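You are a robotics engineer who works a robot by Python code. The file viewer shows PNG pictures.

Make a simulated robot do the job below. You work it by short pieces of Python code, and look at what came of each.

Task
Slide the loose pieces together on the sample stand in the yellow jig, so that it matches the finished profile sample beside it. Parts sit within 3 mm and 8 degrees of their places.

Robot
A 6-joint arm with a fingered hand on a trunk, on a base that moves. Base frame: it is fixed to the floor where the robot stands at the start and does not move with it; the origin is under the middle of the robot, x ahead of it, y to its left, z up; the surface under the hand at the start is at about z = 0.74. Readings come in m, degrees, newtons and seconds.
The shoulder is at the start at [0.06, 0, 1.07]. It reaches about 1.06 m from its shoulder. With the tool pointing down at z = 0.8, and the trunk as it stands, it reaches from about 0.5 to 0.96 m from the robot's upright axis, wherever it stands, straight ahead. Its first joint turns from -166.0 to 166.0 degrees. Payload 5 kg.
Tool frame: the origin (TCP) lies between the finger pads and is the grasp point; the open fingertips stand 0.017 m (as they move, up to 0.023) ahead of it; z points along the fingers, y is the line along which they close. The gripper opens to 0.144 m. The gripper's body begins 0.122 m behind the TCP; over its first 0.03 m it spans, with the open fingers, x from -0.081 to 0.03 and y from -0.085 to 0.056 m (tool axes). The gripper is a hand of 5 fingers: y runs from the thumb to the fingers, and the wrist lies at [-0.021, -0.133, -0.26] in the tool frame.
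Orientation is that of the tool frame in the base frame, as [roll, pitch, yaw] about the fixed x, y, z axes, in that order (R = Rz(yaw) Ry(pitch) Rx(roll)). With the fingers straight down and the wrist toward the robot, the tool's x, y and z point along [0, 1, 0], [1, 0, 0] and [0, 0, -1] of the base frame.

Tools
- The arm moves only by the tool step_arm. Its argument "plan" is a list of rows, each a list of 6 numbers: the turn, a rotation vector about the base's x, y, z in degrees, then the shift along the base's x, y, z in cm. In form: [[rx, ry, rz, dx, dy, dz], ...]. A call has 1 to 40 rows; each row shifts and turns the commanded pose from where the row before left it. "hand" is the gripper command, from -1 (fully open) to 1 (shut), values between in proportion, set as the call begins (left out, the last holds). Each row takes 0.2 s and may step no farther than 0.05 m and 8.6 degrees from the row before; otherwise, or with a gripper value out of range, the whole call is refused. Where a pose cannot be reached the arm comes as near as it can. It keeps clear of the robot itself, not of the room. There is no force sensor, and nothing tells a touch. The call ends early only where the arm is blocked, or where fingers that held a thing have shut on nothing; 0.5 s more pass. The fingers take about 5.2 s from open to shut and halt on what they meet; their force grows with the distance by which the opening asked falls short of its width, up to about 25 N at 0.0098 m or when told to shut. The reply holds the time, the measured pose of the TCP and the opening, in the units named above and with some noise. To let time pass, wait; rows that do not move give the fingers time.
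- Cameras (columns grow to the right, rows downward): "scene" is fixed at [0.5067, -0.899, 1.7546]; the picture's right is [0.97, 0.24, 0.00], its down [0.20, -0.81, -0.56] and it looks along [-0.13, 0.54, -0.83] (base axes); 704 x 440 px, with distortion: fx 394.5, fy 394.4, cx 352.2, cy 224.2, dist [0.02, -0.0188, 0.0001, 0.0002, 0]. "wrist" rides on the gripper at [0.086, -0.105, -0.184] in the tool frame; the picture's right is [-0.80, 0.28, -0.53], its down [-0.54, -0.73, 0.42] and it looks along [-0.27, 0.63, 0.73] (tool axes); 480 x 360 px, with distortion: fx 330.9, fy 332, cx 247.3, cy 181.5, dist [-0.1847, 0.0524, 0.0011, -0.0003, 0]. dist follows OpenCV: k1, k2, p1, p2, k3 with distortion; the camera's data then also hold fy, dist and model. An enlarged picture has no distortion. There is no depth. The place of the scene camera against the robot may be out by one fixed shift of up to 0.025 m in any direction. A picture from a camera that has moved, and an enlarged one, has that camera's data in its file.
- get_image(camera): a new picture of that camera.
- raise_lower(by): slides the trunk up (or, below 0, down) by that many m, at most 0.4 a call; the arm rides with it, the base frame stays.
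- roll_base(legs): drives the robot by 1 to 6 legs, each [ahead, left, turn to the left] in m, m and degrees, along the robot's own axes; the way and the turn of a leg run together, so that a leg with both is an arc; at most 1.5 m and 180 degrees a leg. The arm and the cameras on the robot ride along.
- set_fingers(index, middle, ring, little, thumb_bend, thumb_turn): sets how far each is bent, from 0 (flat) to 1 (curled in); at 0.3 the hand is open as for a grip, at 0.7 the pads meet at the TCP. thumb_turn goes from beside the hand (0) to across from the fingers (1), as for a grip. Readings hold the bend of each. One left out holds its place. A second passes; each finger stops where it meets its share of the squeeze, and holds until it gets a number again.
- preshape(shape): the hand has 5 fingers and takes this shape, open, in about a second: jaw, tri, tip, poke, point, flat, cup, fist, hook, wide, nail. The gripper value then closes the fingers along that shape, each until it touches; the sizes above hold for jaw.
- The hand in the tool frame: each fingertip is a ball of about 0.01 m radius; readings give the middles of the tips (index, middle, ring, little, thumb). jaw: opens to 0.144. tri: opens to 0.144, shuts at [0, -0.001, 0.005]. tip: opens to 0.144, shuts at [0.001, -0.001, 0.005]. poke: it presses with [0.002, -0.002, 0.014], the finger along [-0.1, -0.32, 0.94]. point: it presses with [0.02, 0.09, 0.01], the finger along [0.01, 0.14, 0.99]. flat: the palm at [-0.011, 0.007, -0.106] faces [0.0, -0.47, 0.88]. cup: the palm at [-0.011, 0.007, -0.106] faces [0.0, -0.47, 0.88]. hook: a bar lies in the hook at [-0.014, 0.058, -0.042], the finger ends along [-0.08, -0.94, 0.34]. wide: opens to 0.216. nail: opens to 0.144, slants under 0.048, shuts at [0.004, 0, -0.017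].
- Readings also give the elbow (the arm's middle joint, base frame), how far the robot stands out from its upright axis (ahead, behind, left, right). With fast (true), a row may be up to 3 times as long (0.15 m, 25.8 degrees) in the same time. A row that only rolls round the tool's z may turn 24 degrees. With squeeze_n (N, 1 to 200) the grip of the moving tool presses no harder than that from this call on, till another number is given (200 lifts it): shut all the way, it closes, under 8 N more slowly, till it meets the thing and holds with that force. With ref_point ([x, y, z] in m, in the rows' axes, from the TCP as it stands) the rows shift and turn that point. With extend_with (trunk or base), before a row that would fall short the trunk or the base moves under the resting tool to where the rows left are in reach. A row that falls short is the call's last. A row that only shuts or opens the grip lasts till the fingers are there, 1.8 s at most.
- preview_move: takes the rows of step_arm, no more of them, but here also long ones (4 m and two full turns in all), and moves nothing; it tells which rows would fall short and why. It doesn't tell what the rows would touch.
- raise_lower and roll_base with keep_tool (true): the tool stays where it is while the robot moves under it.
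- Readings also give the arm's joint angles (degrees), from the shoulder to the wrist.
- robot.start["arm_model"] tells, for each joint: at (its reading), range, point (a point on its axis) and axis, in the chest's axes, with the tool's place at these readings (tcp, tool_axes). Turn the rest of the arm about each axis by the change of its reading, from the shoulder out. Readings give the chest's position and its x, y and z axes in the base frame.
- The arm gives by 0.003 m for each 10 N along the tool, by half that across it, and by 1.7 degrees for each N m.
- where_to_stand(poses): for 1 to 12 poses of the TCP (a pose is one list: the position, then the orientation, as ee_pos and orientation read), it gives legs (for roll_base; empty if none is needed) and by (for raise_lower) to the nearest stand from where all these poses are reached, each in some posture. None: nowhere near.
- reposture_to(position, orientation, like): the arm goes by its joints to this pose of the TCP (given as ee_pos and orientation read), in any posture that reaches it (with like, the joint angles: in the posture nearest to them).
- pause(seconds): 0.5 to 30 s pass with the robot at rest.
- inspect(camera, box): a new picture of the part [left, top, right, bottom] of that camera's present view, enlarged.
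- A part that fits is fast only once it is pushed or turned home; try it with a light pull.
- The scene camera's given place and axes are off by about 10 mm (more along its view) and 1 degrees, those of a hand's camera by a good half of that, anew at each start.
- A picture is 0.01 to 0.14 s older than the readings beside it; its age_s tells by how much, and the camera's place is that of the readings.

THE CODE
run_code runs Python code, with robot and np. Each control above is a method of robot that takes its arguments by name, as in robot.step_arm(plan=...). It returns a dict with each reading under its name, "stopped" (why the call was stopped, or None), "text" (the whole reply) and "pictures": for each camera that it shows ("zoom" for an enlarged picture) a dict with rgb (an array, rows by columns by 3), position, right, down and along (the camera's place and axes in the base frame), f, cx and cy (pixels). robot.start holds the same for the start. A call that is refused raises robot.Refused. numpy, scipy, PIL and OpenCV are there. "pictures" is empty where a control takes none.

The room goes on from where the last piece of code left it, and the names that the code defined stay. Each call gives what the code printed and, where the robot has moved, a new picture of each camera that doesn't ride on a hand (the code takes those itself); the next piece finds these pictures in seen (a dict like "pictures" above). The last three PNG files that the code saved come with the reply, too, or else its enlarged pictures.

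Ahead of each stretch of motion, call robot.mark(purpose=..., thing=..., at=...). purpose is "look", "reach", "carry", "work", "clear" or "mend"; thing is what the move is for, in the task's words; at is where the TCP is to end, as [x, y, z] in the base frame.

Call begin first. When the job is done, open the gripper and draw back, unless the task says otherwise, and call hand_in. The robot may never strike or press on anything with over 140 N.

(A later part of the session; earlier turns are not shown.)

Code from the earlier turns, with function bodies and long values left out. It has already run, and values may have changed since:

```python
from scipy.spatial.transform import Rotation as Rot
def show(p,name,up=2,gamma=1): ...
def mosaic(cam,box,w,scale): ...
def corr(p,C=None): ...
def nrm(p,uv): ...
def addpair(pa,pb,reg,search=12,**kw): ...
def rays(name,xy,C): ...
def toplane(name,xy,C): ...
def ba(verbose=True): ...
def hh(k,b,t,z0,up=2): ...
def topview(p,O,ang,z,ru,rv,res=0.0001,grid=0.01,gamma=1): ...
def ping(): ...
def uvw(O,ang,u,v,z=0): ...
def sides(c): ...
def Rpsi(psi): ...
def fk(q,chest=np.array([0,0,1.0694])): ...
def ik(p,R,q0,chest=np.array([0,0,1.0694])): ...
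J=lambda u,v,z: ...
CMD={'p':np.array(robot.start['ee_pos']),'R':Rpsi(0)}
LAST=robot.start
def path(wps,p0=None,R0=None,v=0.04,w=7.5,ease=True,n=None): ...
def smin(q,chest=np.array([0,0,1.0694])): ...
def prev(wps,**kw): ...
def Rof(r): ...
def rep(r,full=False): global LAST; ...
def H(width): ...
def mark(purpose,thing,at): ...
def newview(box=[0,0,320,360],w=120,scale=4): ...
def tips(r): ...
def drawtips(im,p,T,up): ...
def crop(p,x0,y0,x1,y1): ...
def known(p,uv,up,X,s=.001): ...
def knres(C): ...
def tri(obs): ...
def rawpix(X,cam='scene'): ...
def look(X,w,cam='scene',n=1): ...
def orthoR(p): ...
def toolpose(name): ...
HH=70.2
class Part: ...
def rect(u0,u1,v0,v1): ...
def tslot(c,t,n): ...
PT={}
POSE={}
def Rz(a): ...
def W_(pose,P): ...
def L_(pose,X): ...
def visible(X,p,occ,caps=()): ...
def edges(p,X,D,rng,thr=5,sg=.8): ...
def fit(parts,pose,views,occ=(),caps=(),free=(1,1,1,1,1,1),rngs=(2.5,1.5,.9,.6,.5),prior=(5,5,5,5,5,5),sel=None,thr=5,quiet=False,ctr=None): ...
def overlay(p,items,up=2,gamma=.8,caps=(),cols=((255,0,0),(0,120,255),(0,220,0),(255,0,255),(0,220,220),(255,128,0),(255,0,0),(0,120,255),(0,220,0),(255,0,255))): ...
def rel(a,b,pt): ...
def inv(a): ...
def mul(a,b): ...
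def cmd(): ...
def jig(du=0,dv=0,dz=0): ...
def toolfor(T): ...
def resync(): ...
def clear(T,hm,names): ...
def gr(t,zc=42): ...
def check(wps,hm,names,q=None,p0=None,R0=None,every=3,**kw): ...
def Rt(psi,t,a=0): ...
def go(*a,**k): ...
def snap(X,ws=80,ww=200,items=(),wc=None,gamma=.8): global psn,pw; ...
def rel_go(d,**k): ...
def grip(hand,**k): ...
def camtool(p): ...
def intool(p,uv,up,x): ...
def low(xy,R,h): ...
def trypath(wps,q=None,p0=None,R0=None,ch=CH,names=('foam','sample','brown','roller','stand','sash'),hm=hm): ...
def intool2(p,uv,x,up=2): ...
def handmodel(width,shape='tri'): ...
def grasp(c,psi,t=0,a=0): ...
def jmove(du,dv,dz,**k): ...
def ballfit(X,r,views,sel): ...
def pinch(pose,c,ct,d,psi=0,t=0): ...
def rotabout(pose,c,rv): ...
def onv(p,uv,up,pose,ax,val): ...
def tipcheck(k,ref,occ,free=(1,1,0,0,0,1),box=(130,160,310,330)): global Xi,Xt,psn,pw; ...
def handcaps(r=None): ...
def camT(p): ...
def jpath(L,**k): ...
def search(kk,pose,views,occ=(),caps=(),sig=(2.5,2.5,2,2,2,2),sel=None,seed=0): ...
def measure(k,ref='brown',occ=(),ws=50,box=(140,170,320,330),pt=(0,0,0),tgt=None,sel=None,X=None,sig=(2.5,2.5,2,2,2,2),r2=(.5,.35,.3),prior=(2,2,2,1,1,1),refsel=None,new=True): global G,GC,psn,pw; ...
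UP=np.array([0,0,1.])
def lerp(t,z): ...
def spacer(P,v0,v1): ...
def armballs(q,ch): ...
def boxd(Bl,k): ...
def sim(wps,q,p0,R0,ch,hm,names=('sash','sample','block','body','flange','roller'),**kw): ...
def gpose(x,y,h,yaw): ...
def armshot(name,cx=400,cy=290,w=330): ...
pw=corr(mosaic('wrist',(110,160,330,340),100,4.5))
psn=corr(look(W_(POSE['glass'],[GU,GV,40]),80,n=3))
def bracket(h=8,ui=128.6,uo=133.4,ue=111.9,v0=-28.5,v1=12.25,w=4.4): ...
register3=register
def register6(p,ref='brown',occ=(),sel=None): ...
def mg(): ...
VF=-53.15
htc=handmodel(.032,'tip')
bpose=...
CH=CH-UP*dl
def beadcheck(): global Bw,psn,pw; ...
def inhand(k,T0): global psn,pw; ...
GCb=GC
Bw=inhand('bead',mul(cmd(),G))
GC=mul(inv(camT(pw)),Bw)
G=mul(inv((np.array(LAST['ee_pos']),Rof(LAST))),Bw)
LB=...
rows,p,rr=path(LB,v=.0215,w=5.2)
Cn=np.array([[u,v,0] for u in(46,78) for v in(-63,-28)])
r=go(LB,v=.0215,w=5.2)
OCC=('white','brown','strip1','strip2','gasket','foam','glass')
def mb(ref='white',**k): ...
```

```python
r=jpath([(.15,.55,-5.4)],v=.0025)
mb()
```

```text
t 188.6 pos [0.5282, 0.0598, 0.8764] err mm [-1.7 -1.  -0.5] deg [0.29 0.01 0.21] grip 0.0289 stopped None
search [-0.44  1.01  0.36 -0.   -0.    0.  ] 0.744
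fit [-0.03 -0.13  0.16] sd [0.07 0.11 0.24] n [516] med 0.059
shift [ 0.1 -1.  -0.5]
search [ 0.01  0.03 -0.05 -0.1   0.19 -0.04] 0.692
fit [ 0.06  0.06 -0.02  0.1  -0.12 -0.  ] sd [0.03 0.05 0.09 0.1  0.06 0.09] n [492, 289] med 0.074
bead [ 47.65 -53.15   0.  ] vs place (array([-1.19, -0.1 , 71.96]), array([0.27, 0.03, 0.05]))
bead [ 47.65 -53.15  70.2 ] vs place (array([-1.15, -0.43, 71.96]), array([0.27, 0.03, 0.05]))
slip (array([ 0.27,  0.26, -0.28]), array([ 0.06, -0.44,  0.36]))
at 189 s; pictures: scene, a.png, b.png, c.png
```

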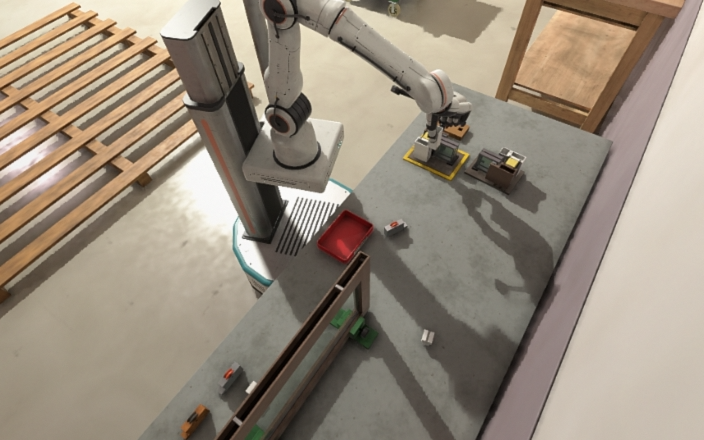

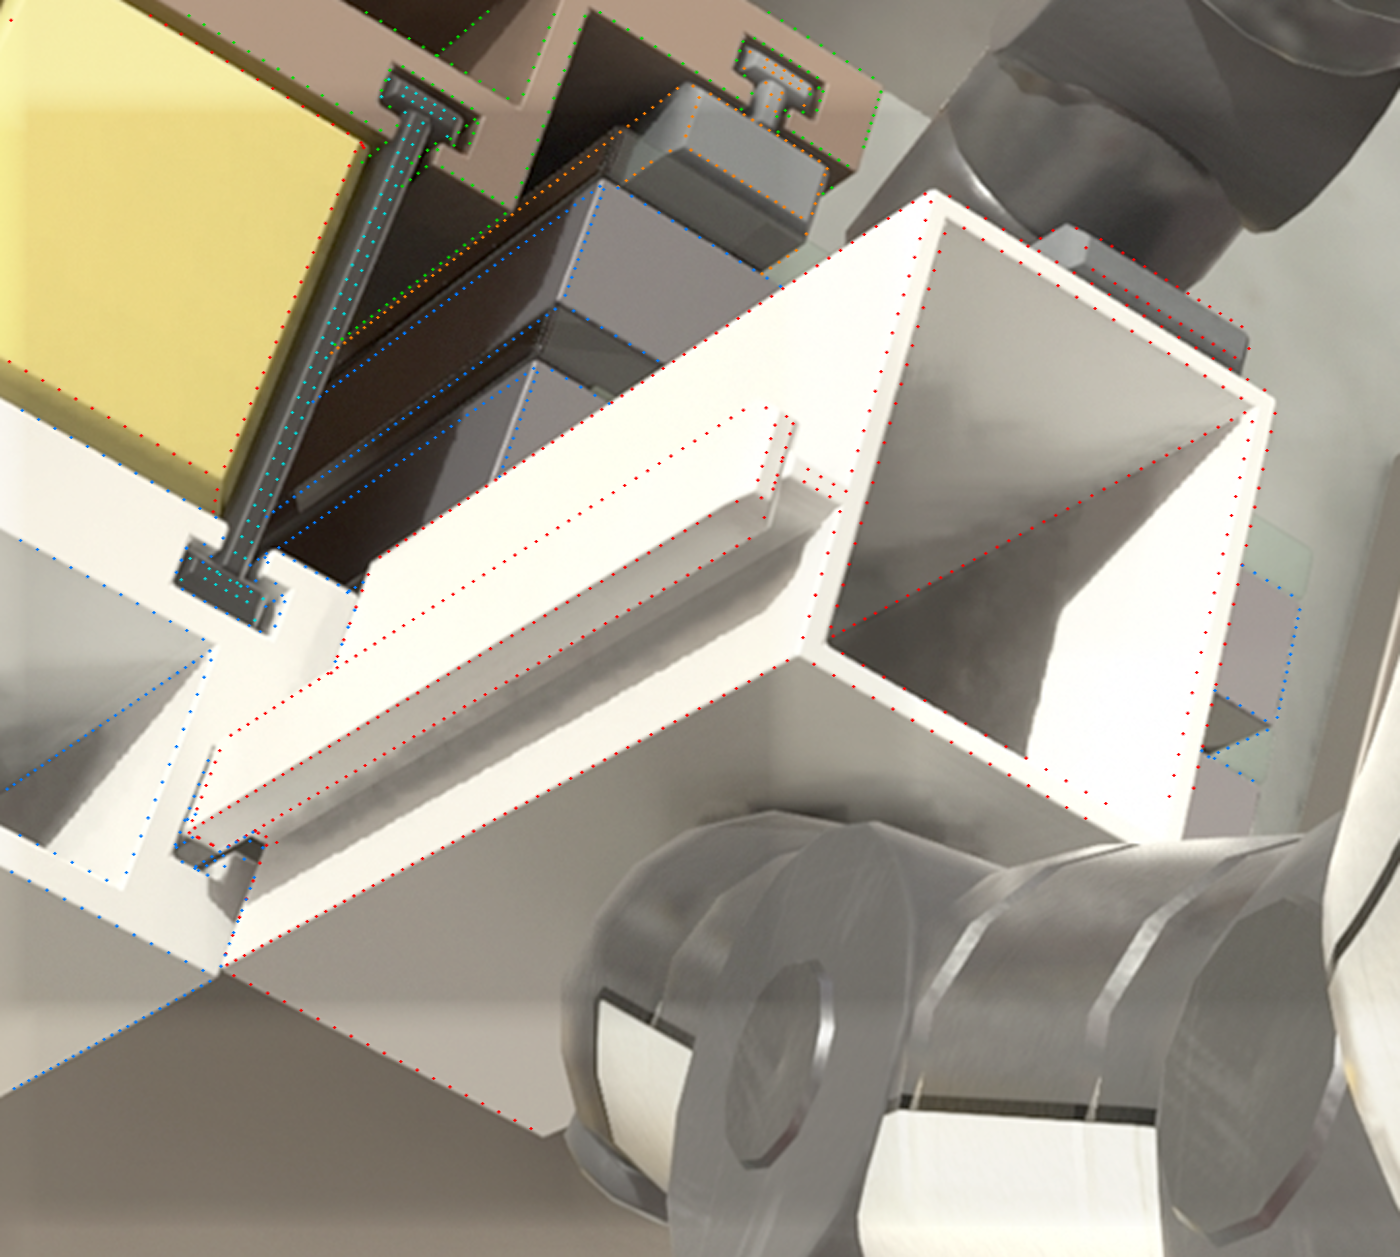

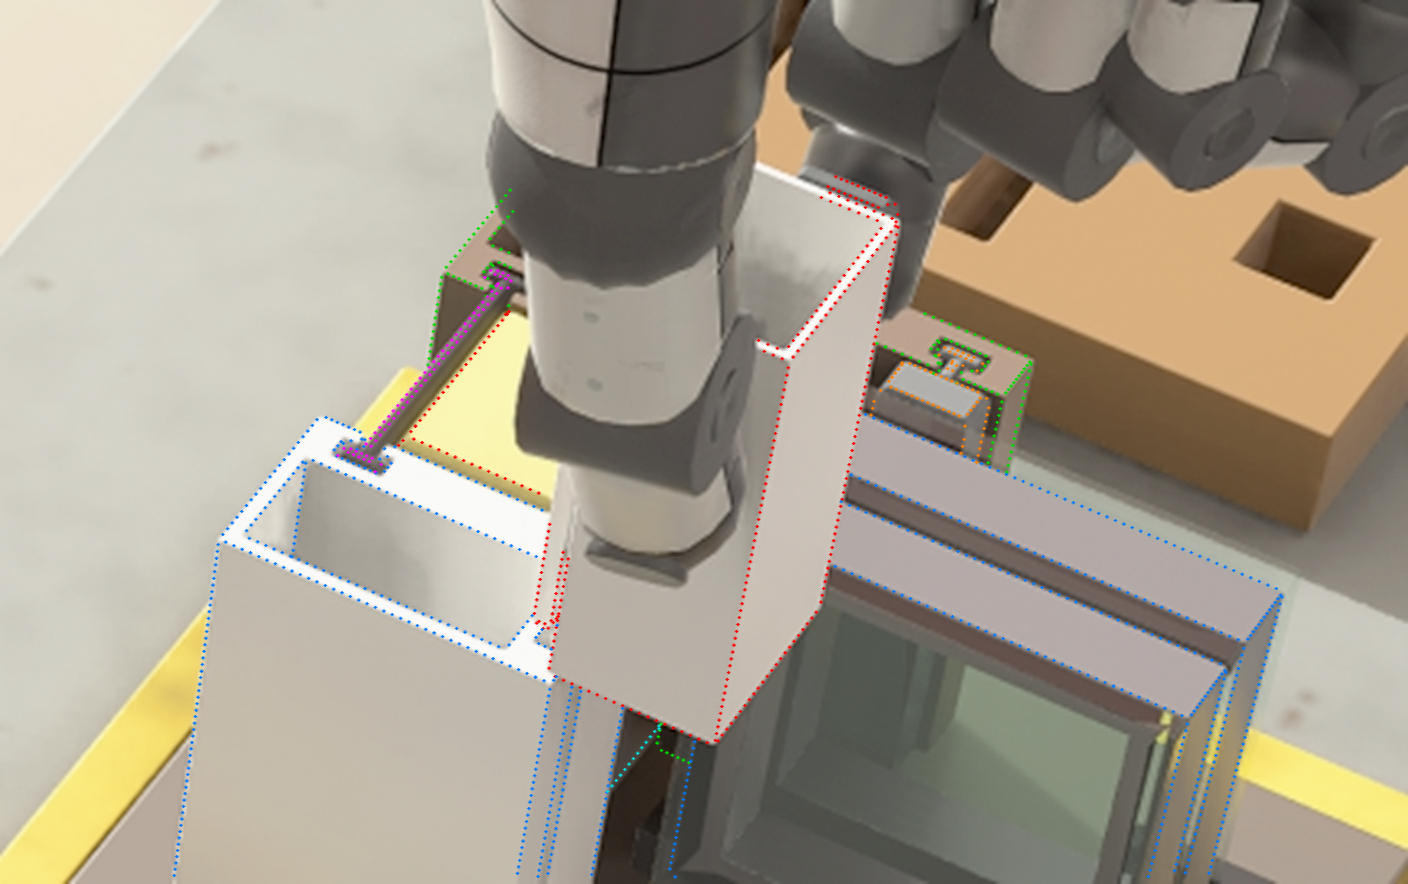

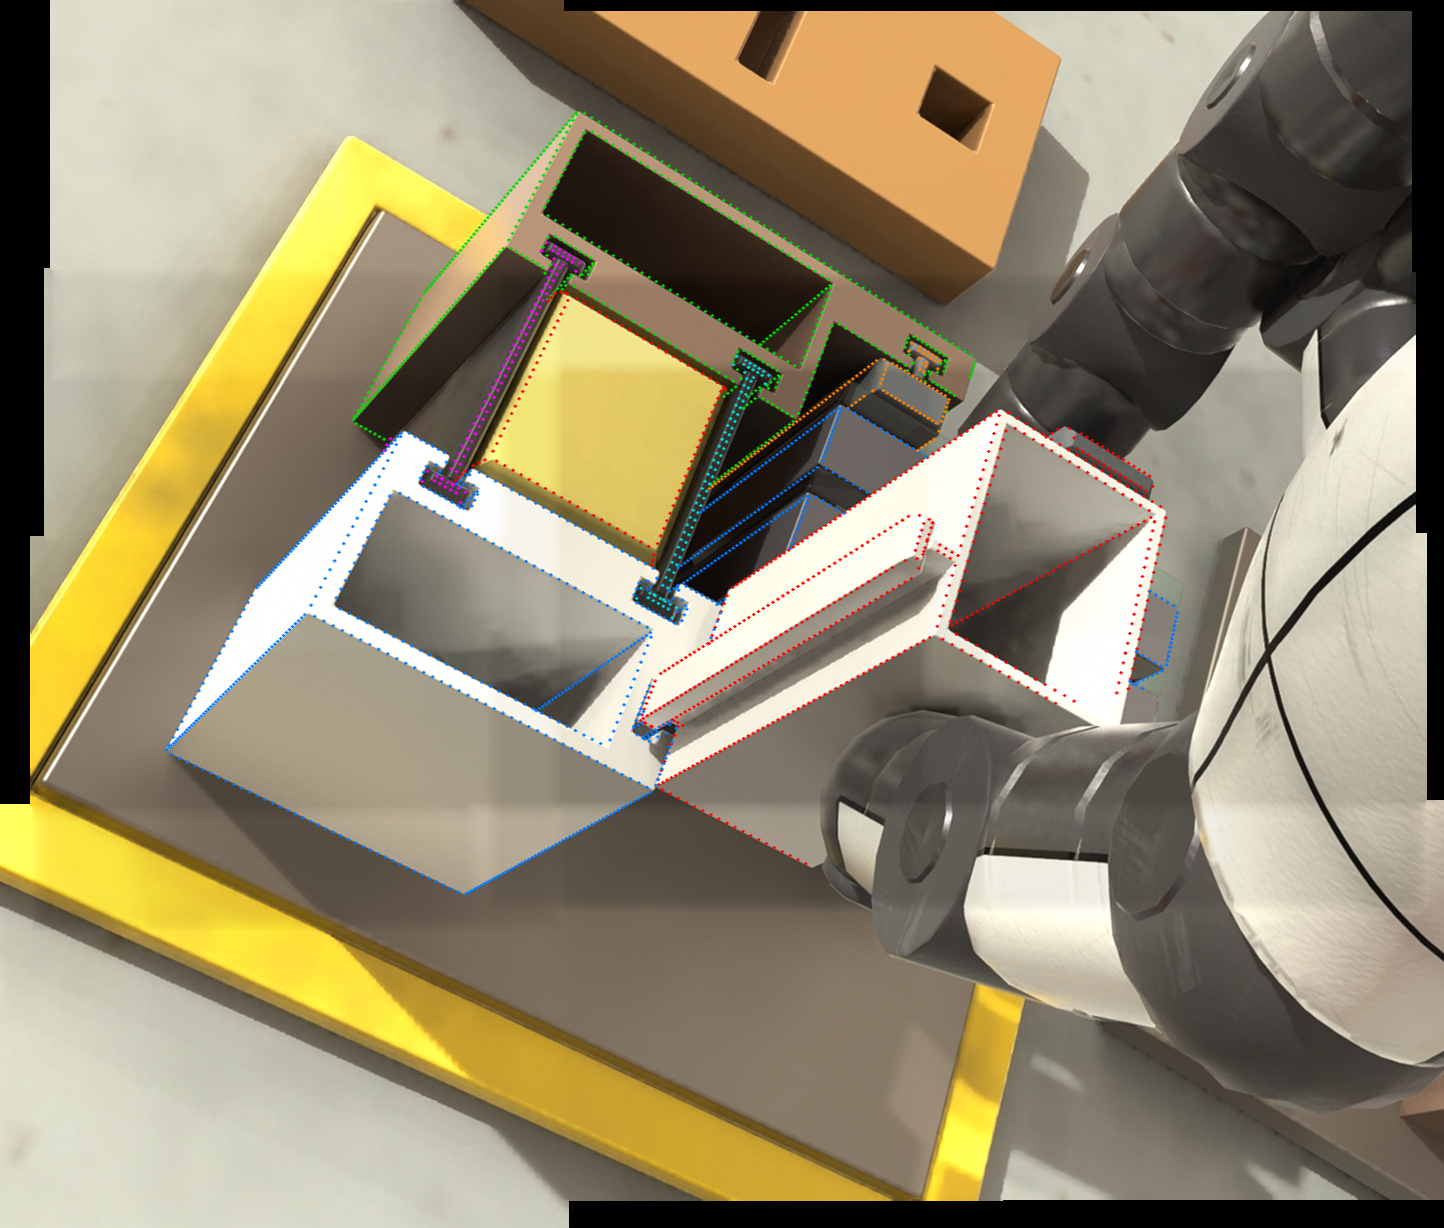

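```python
r=jpath([(1.4,.05,-.1),(1.4,.05,-1.4)],v=.001)
mb()
```

```text
t 189.5 pos [0.5314, 0.0585, 0.8743] err mm [ 0.1 -1.9 -1.2] deg [0.29 0.01 0.21] grip 0.0289 stopped None
search [ 0.01 -1.35 -0.44  0.   -0.    0.  ] 0.768
fit [-0.05 -0.09  0.05] sd [0.05 0.09 0.21] n [513] med 0.051
shift [0.5 1.3 0.4]
search [-0.16 -0.16  0.09 -0.05  0.04 -0.08] 0.685
fit [ 0.07  0.08  0.02  0.02 -0.03  0.03] sd [0.03 0.05 0.09 0.09 0.06 0.09] n [491, 290] med 0.069
bead [ 47.65 -53.15   0.  ] vs place (array([ 0.98, -0.65, 70.22]), array([ 0.11, -0.02, -0.08]))
bead [ 47.65 -53.15  70.2 ] vs place (array([ 0.96, -0.79, 70.22]), array([ 0.11, -0.02, -0.08]))
slip (array([ 0.18,  0.18, -0.18]), array([ 0.03, -0.42,  0.31]))
at 190 s; pictures: scene, a.png, b.png, c.png
```

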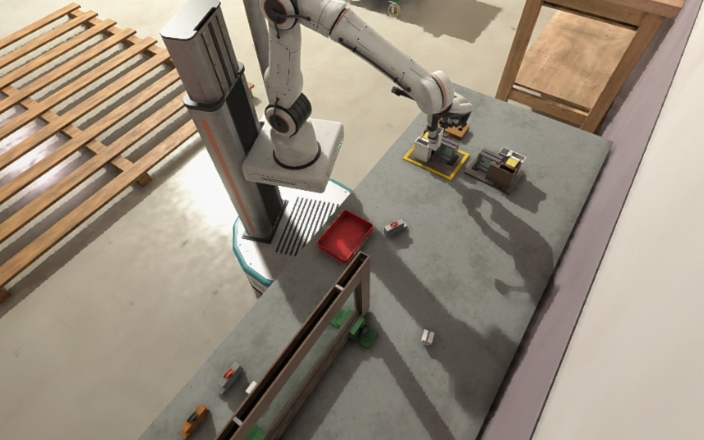

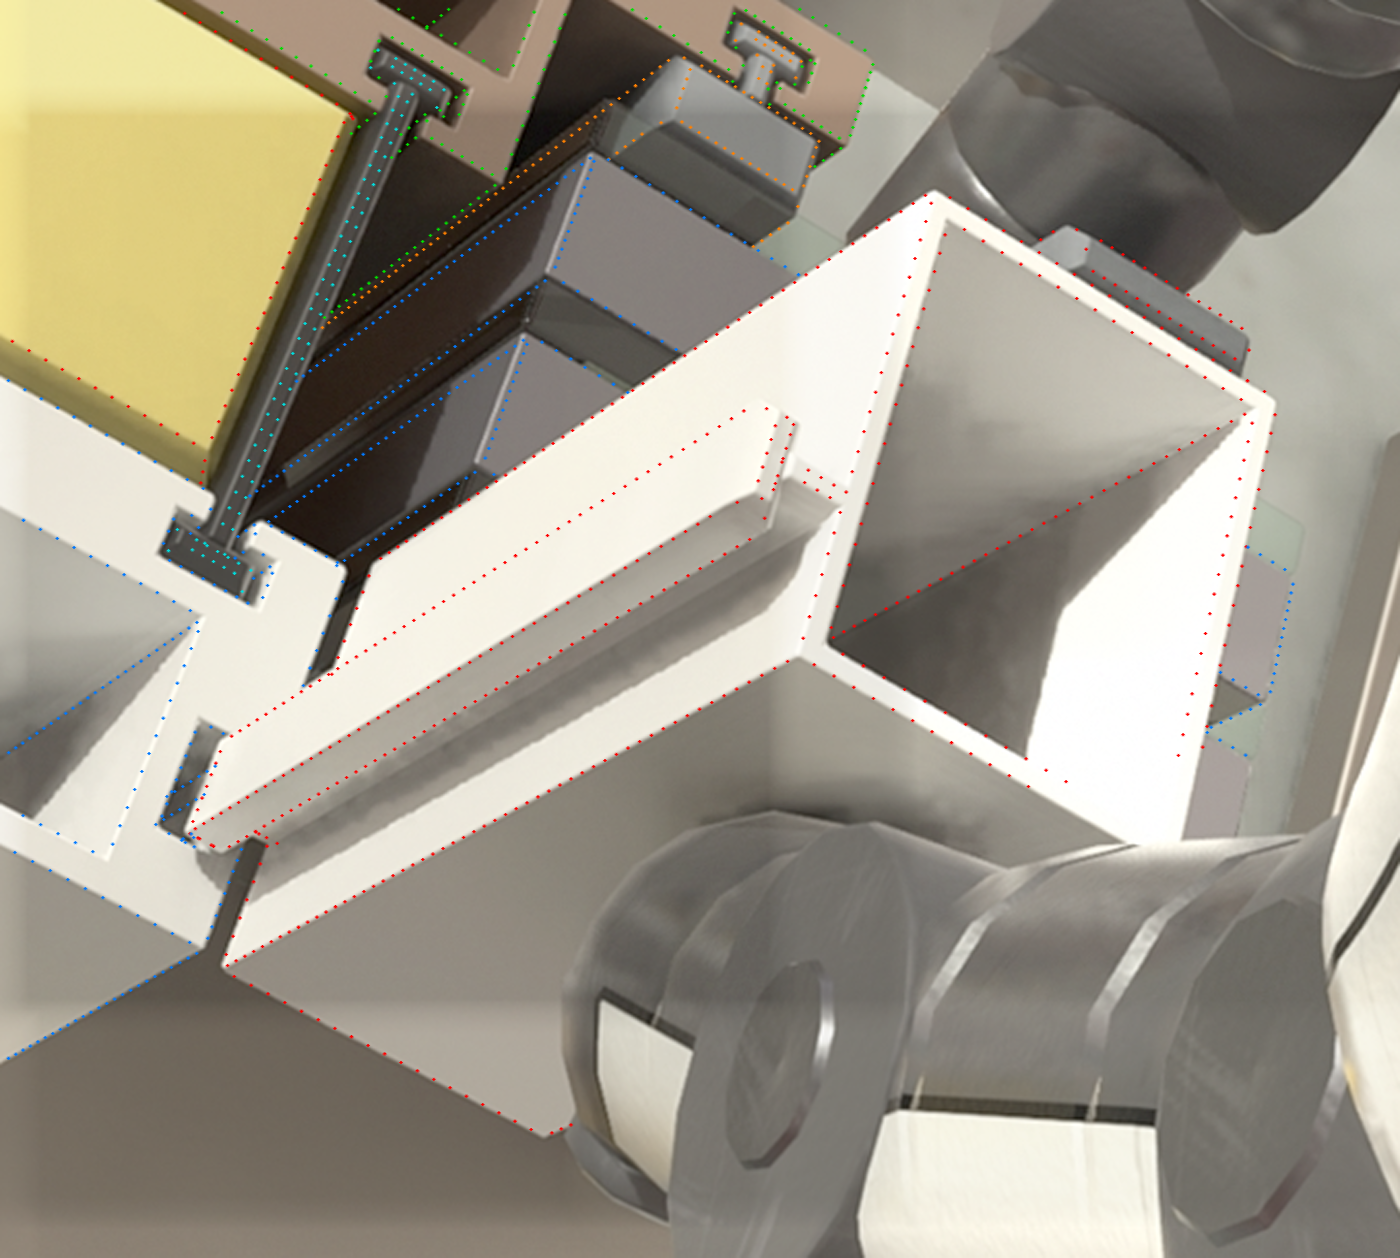

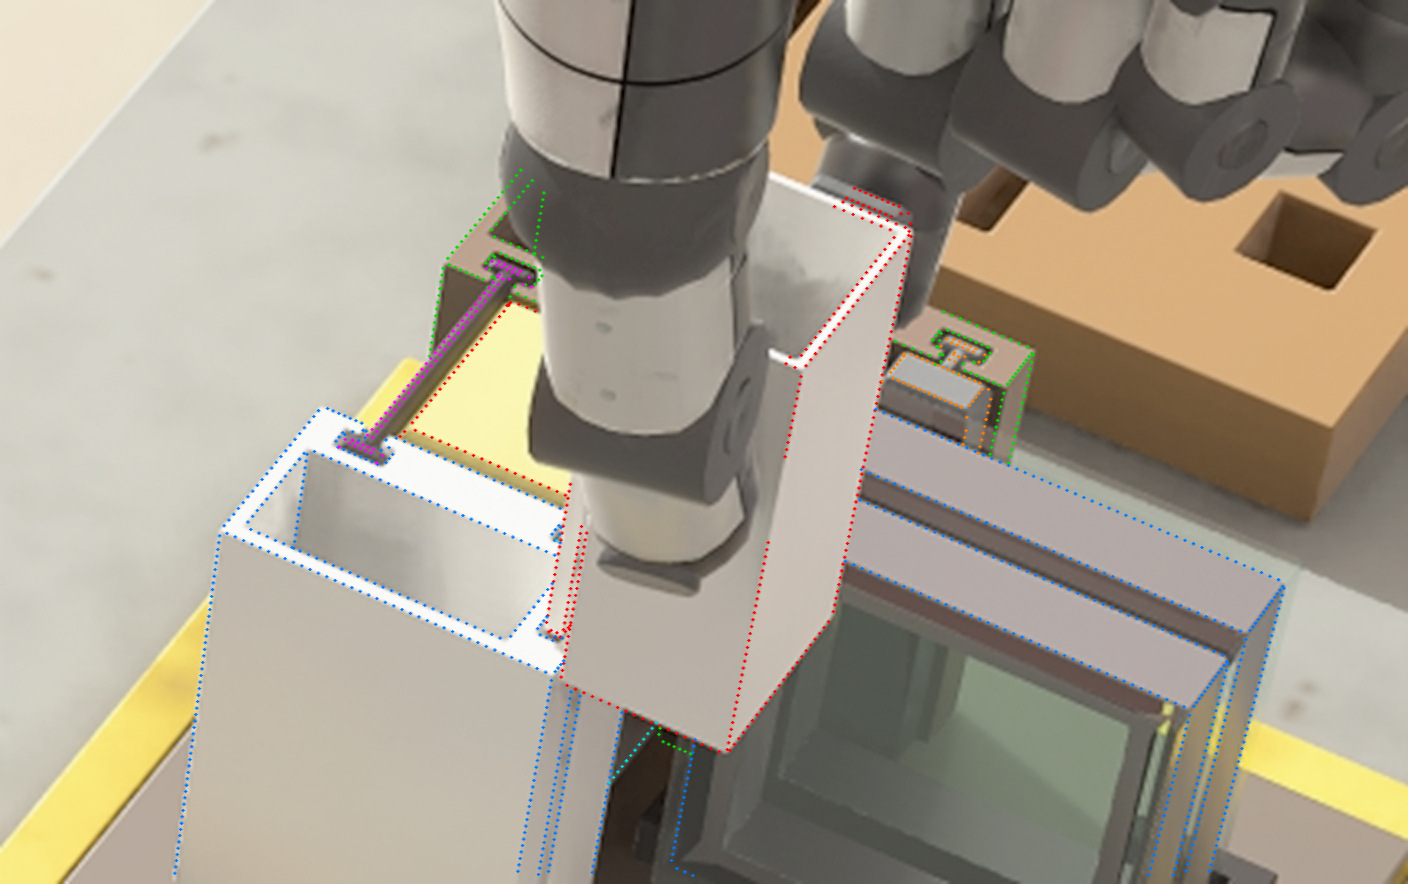

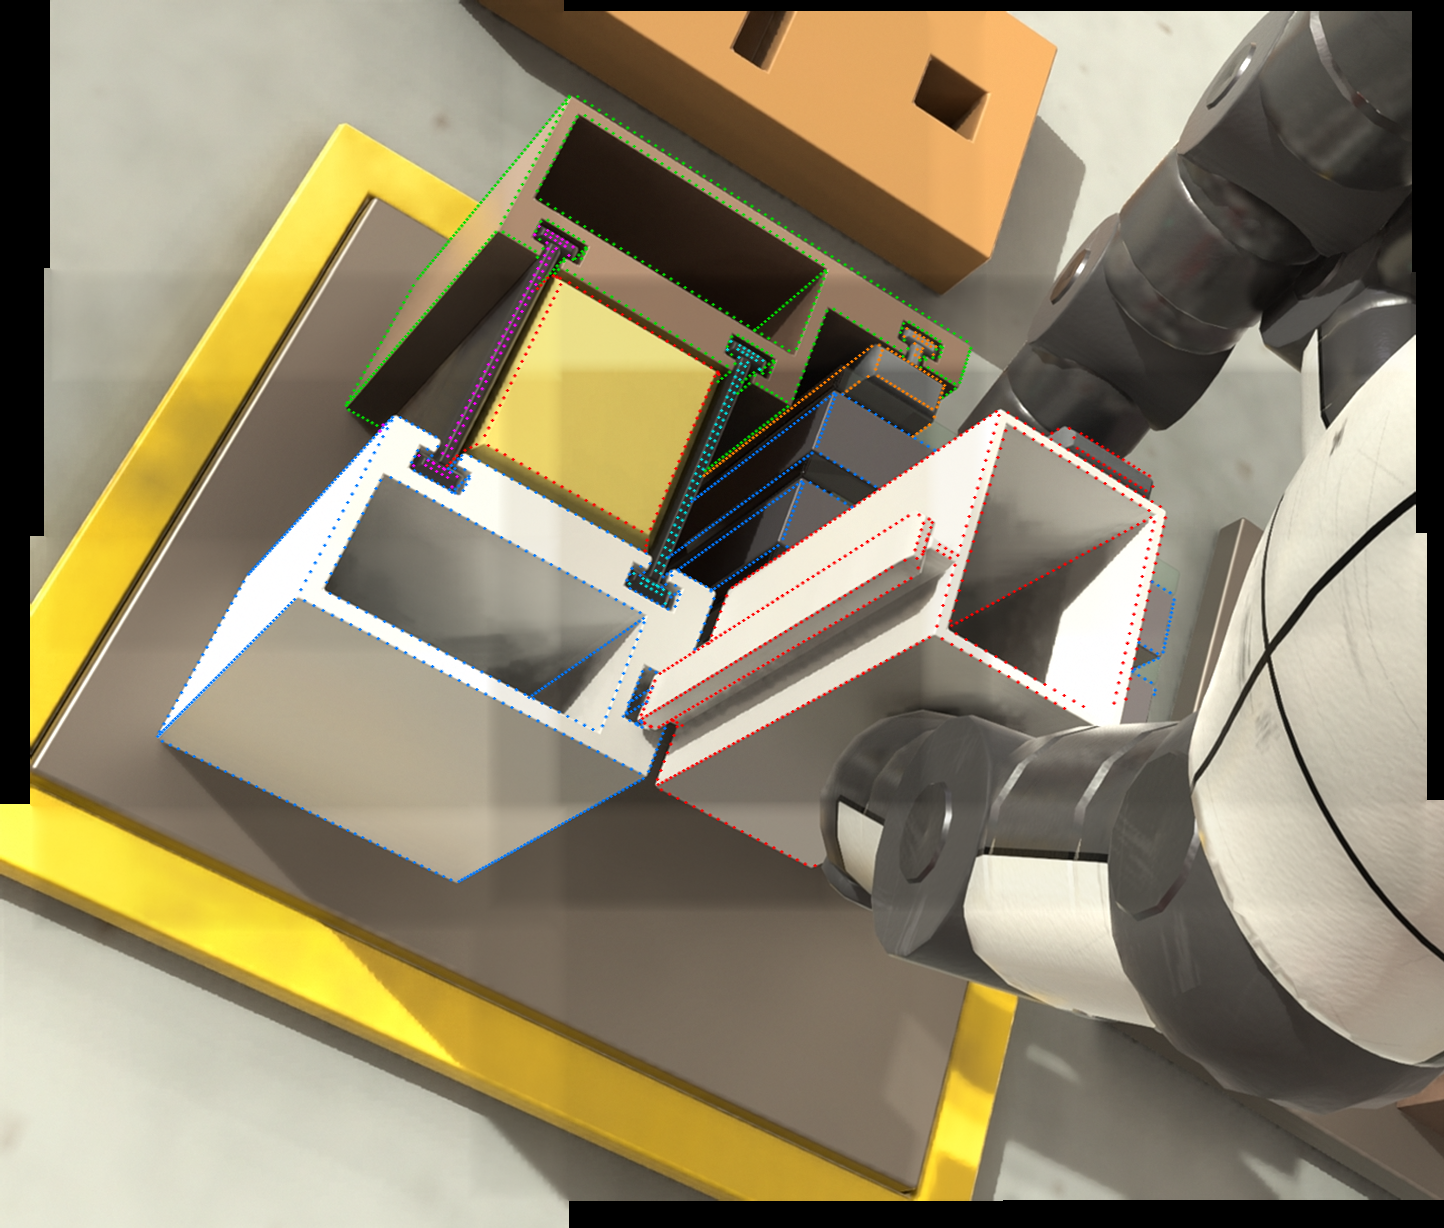

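```python
r=jpath([(-.5,.4,-.9),(-.5,.4,-3.2)],v=.001)
print(r['fingertips'])
mb()
```

```text
t 190.8 pos [0.5297, 0.0598, 0.8737] err mm [-1.2 -1.1  1.4] deg [ 0.25 -0.09  0.21] grip 0.0293 stopped None
[[-0.0005, 0.0255, 0.0062], [-0.0123, -0.003, -0.083], [-0.035, -0.0058, -0.0925], [-0.0534, -0.0075, -0.1004], [0.0014, -0.0267, 0.0036]]
search [-0.8  -0.03 -0.58  0.   -0.   -0.  ] 0.759
fit [-0.07 -0.14  0.3 ] sd [0.08 0.12 0.26] n [505] med 0.066
shift [ 0.9 -0.1  0.3]
search [-0.26  0.39  0.46 -0.96  0.31 -1.36] 0.666
fit [ 0.02  0.05 -0.08  0.09 -0.02  0.07] sd [0.04 0.06 0.09 0.1  0.06 0.11] n [488, 279] med 0.073
bead [ 47.65 -53.15   0.  ] vs place (array([-0.36, -0.35, 69.77]), array([-0.65,  0.3 , -1.36]))
bead [ 47.65 -53.15  70.2 ] vs place (array([ 0.02,  0.43, 69.77]), array([-0.65,  0.3 , -1.36]))
slip (array([0.01, 0.72, 0.17]), array([-0.84, -0.13, -0.98]))
at 191 s; pictures: scene, a.png, b.png, c.png
```

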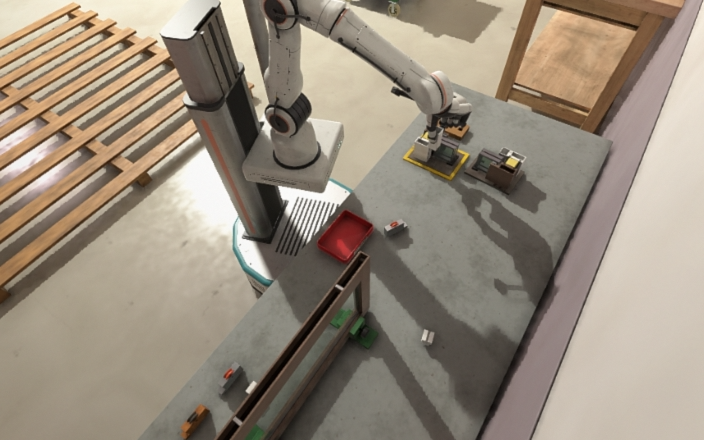

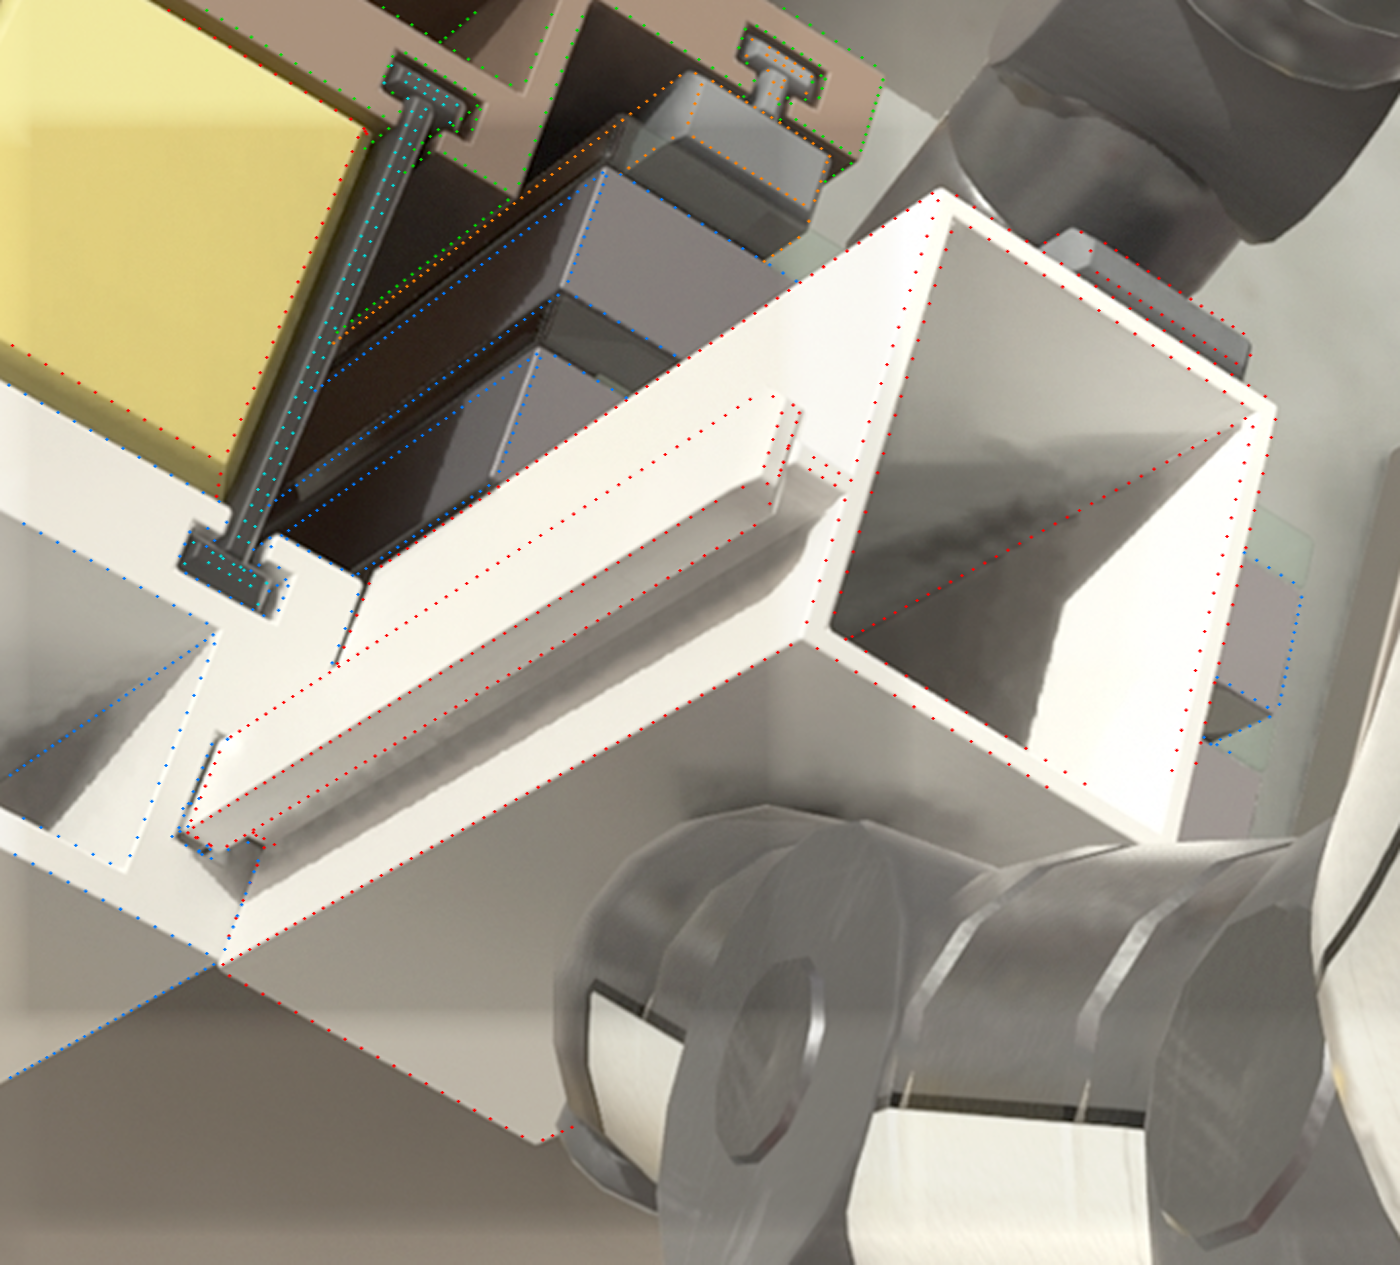

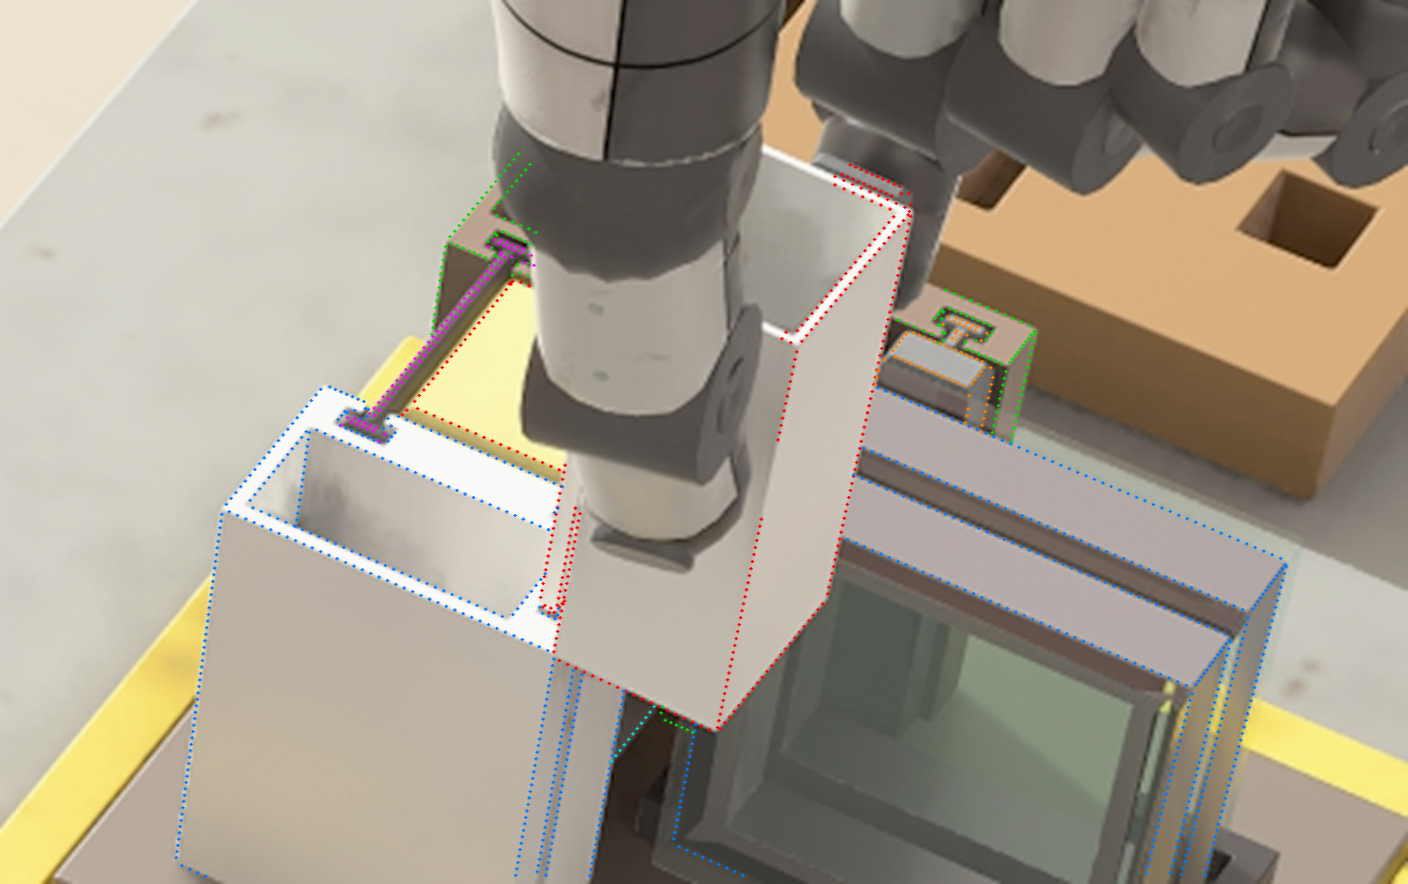

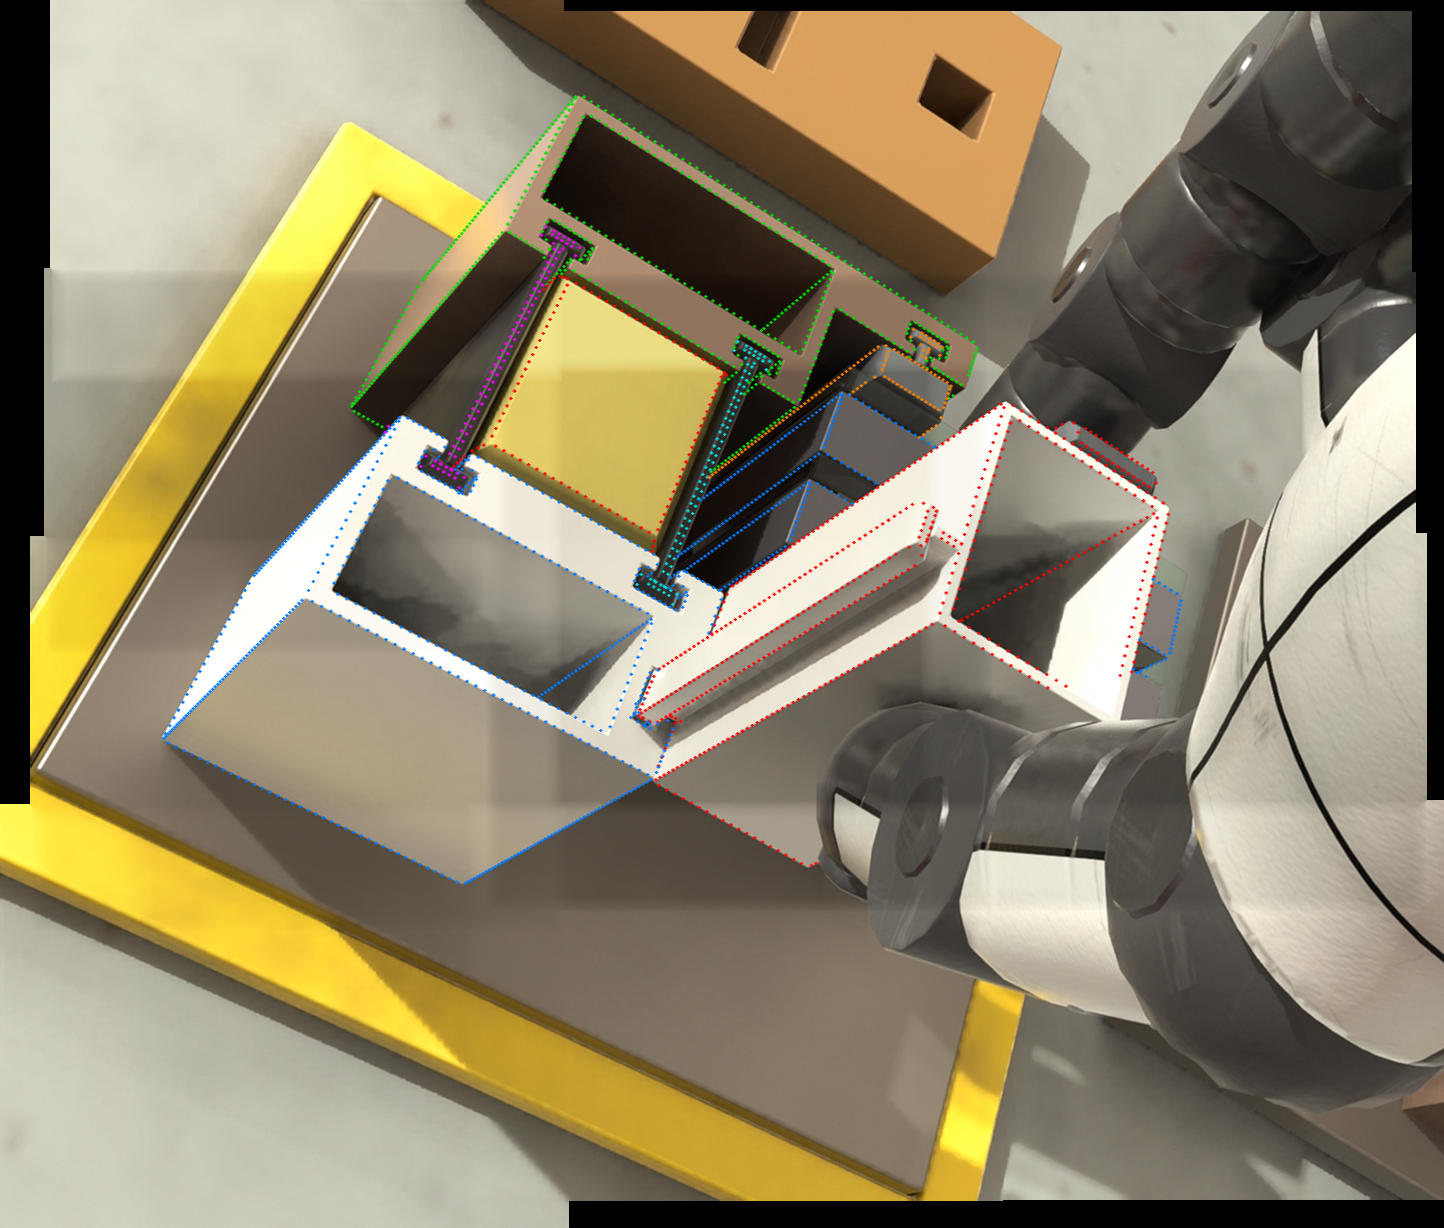

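```python
mark('mend','glazing bead',CMD['p']+UP*.004)
r=jpath([(0,0,2.6),(.7,0,3.8)],v=.002)
print(r['fingertips'])
mb()
```

```text
t 191.6 pos [0.5288, 0.0589, 0.8756] err mm [-2.8 -1.8 -0.5] deg [0.29 0.01 0.21] grip 0.0296 stopped None
[[-0.0005, 0.0255, 0.0062], [-0.0123, -0.003, -0.083], [-0.035, -0.0058, -0.0925], [-0.0534, -0.0075, -0.1004], [-0.0002, -0.0264, 0.004]]
search [-1.55  0.14  0.76  0.    0.   -0.  ] 0.748
fit [-0.02  0.01 -0.01] sd [0.07 0.11 0.23] n [522] med 0.055
shift [ 1.4 -0.7 -0.7]
search [-0.02 -0.34  0.03  0.15 -0.14  0.68] 0.67
fit [ 0.04  0.07  0.04  0.1  -0.13 -0.06] sd [0.03 0.05 0.09 0.09 0.06 0.1 ] n [466, 278] med 0.072
bead [ 47.65 -53.15   0.  ] vs place (array([ 0.07, -0.1 , 71.51]), array([-0.4 ,  0.2 , -0.66]))
bead [ 47.65 -53.15  70.2 ] vs place (array([ 0.31,  0.39, 71.51]), array([-0.4 ,  0.2 , -0.66]))
slip (array([-0.06,  0.44,  0.28]), array([-0.59, -0.4 , -0.36]))
at 192 s; pictures: scene, a.png, b.png, c.png
```

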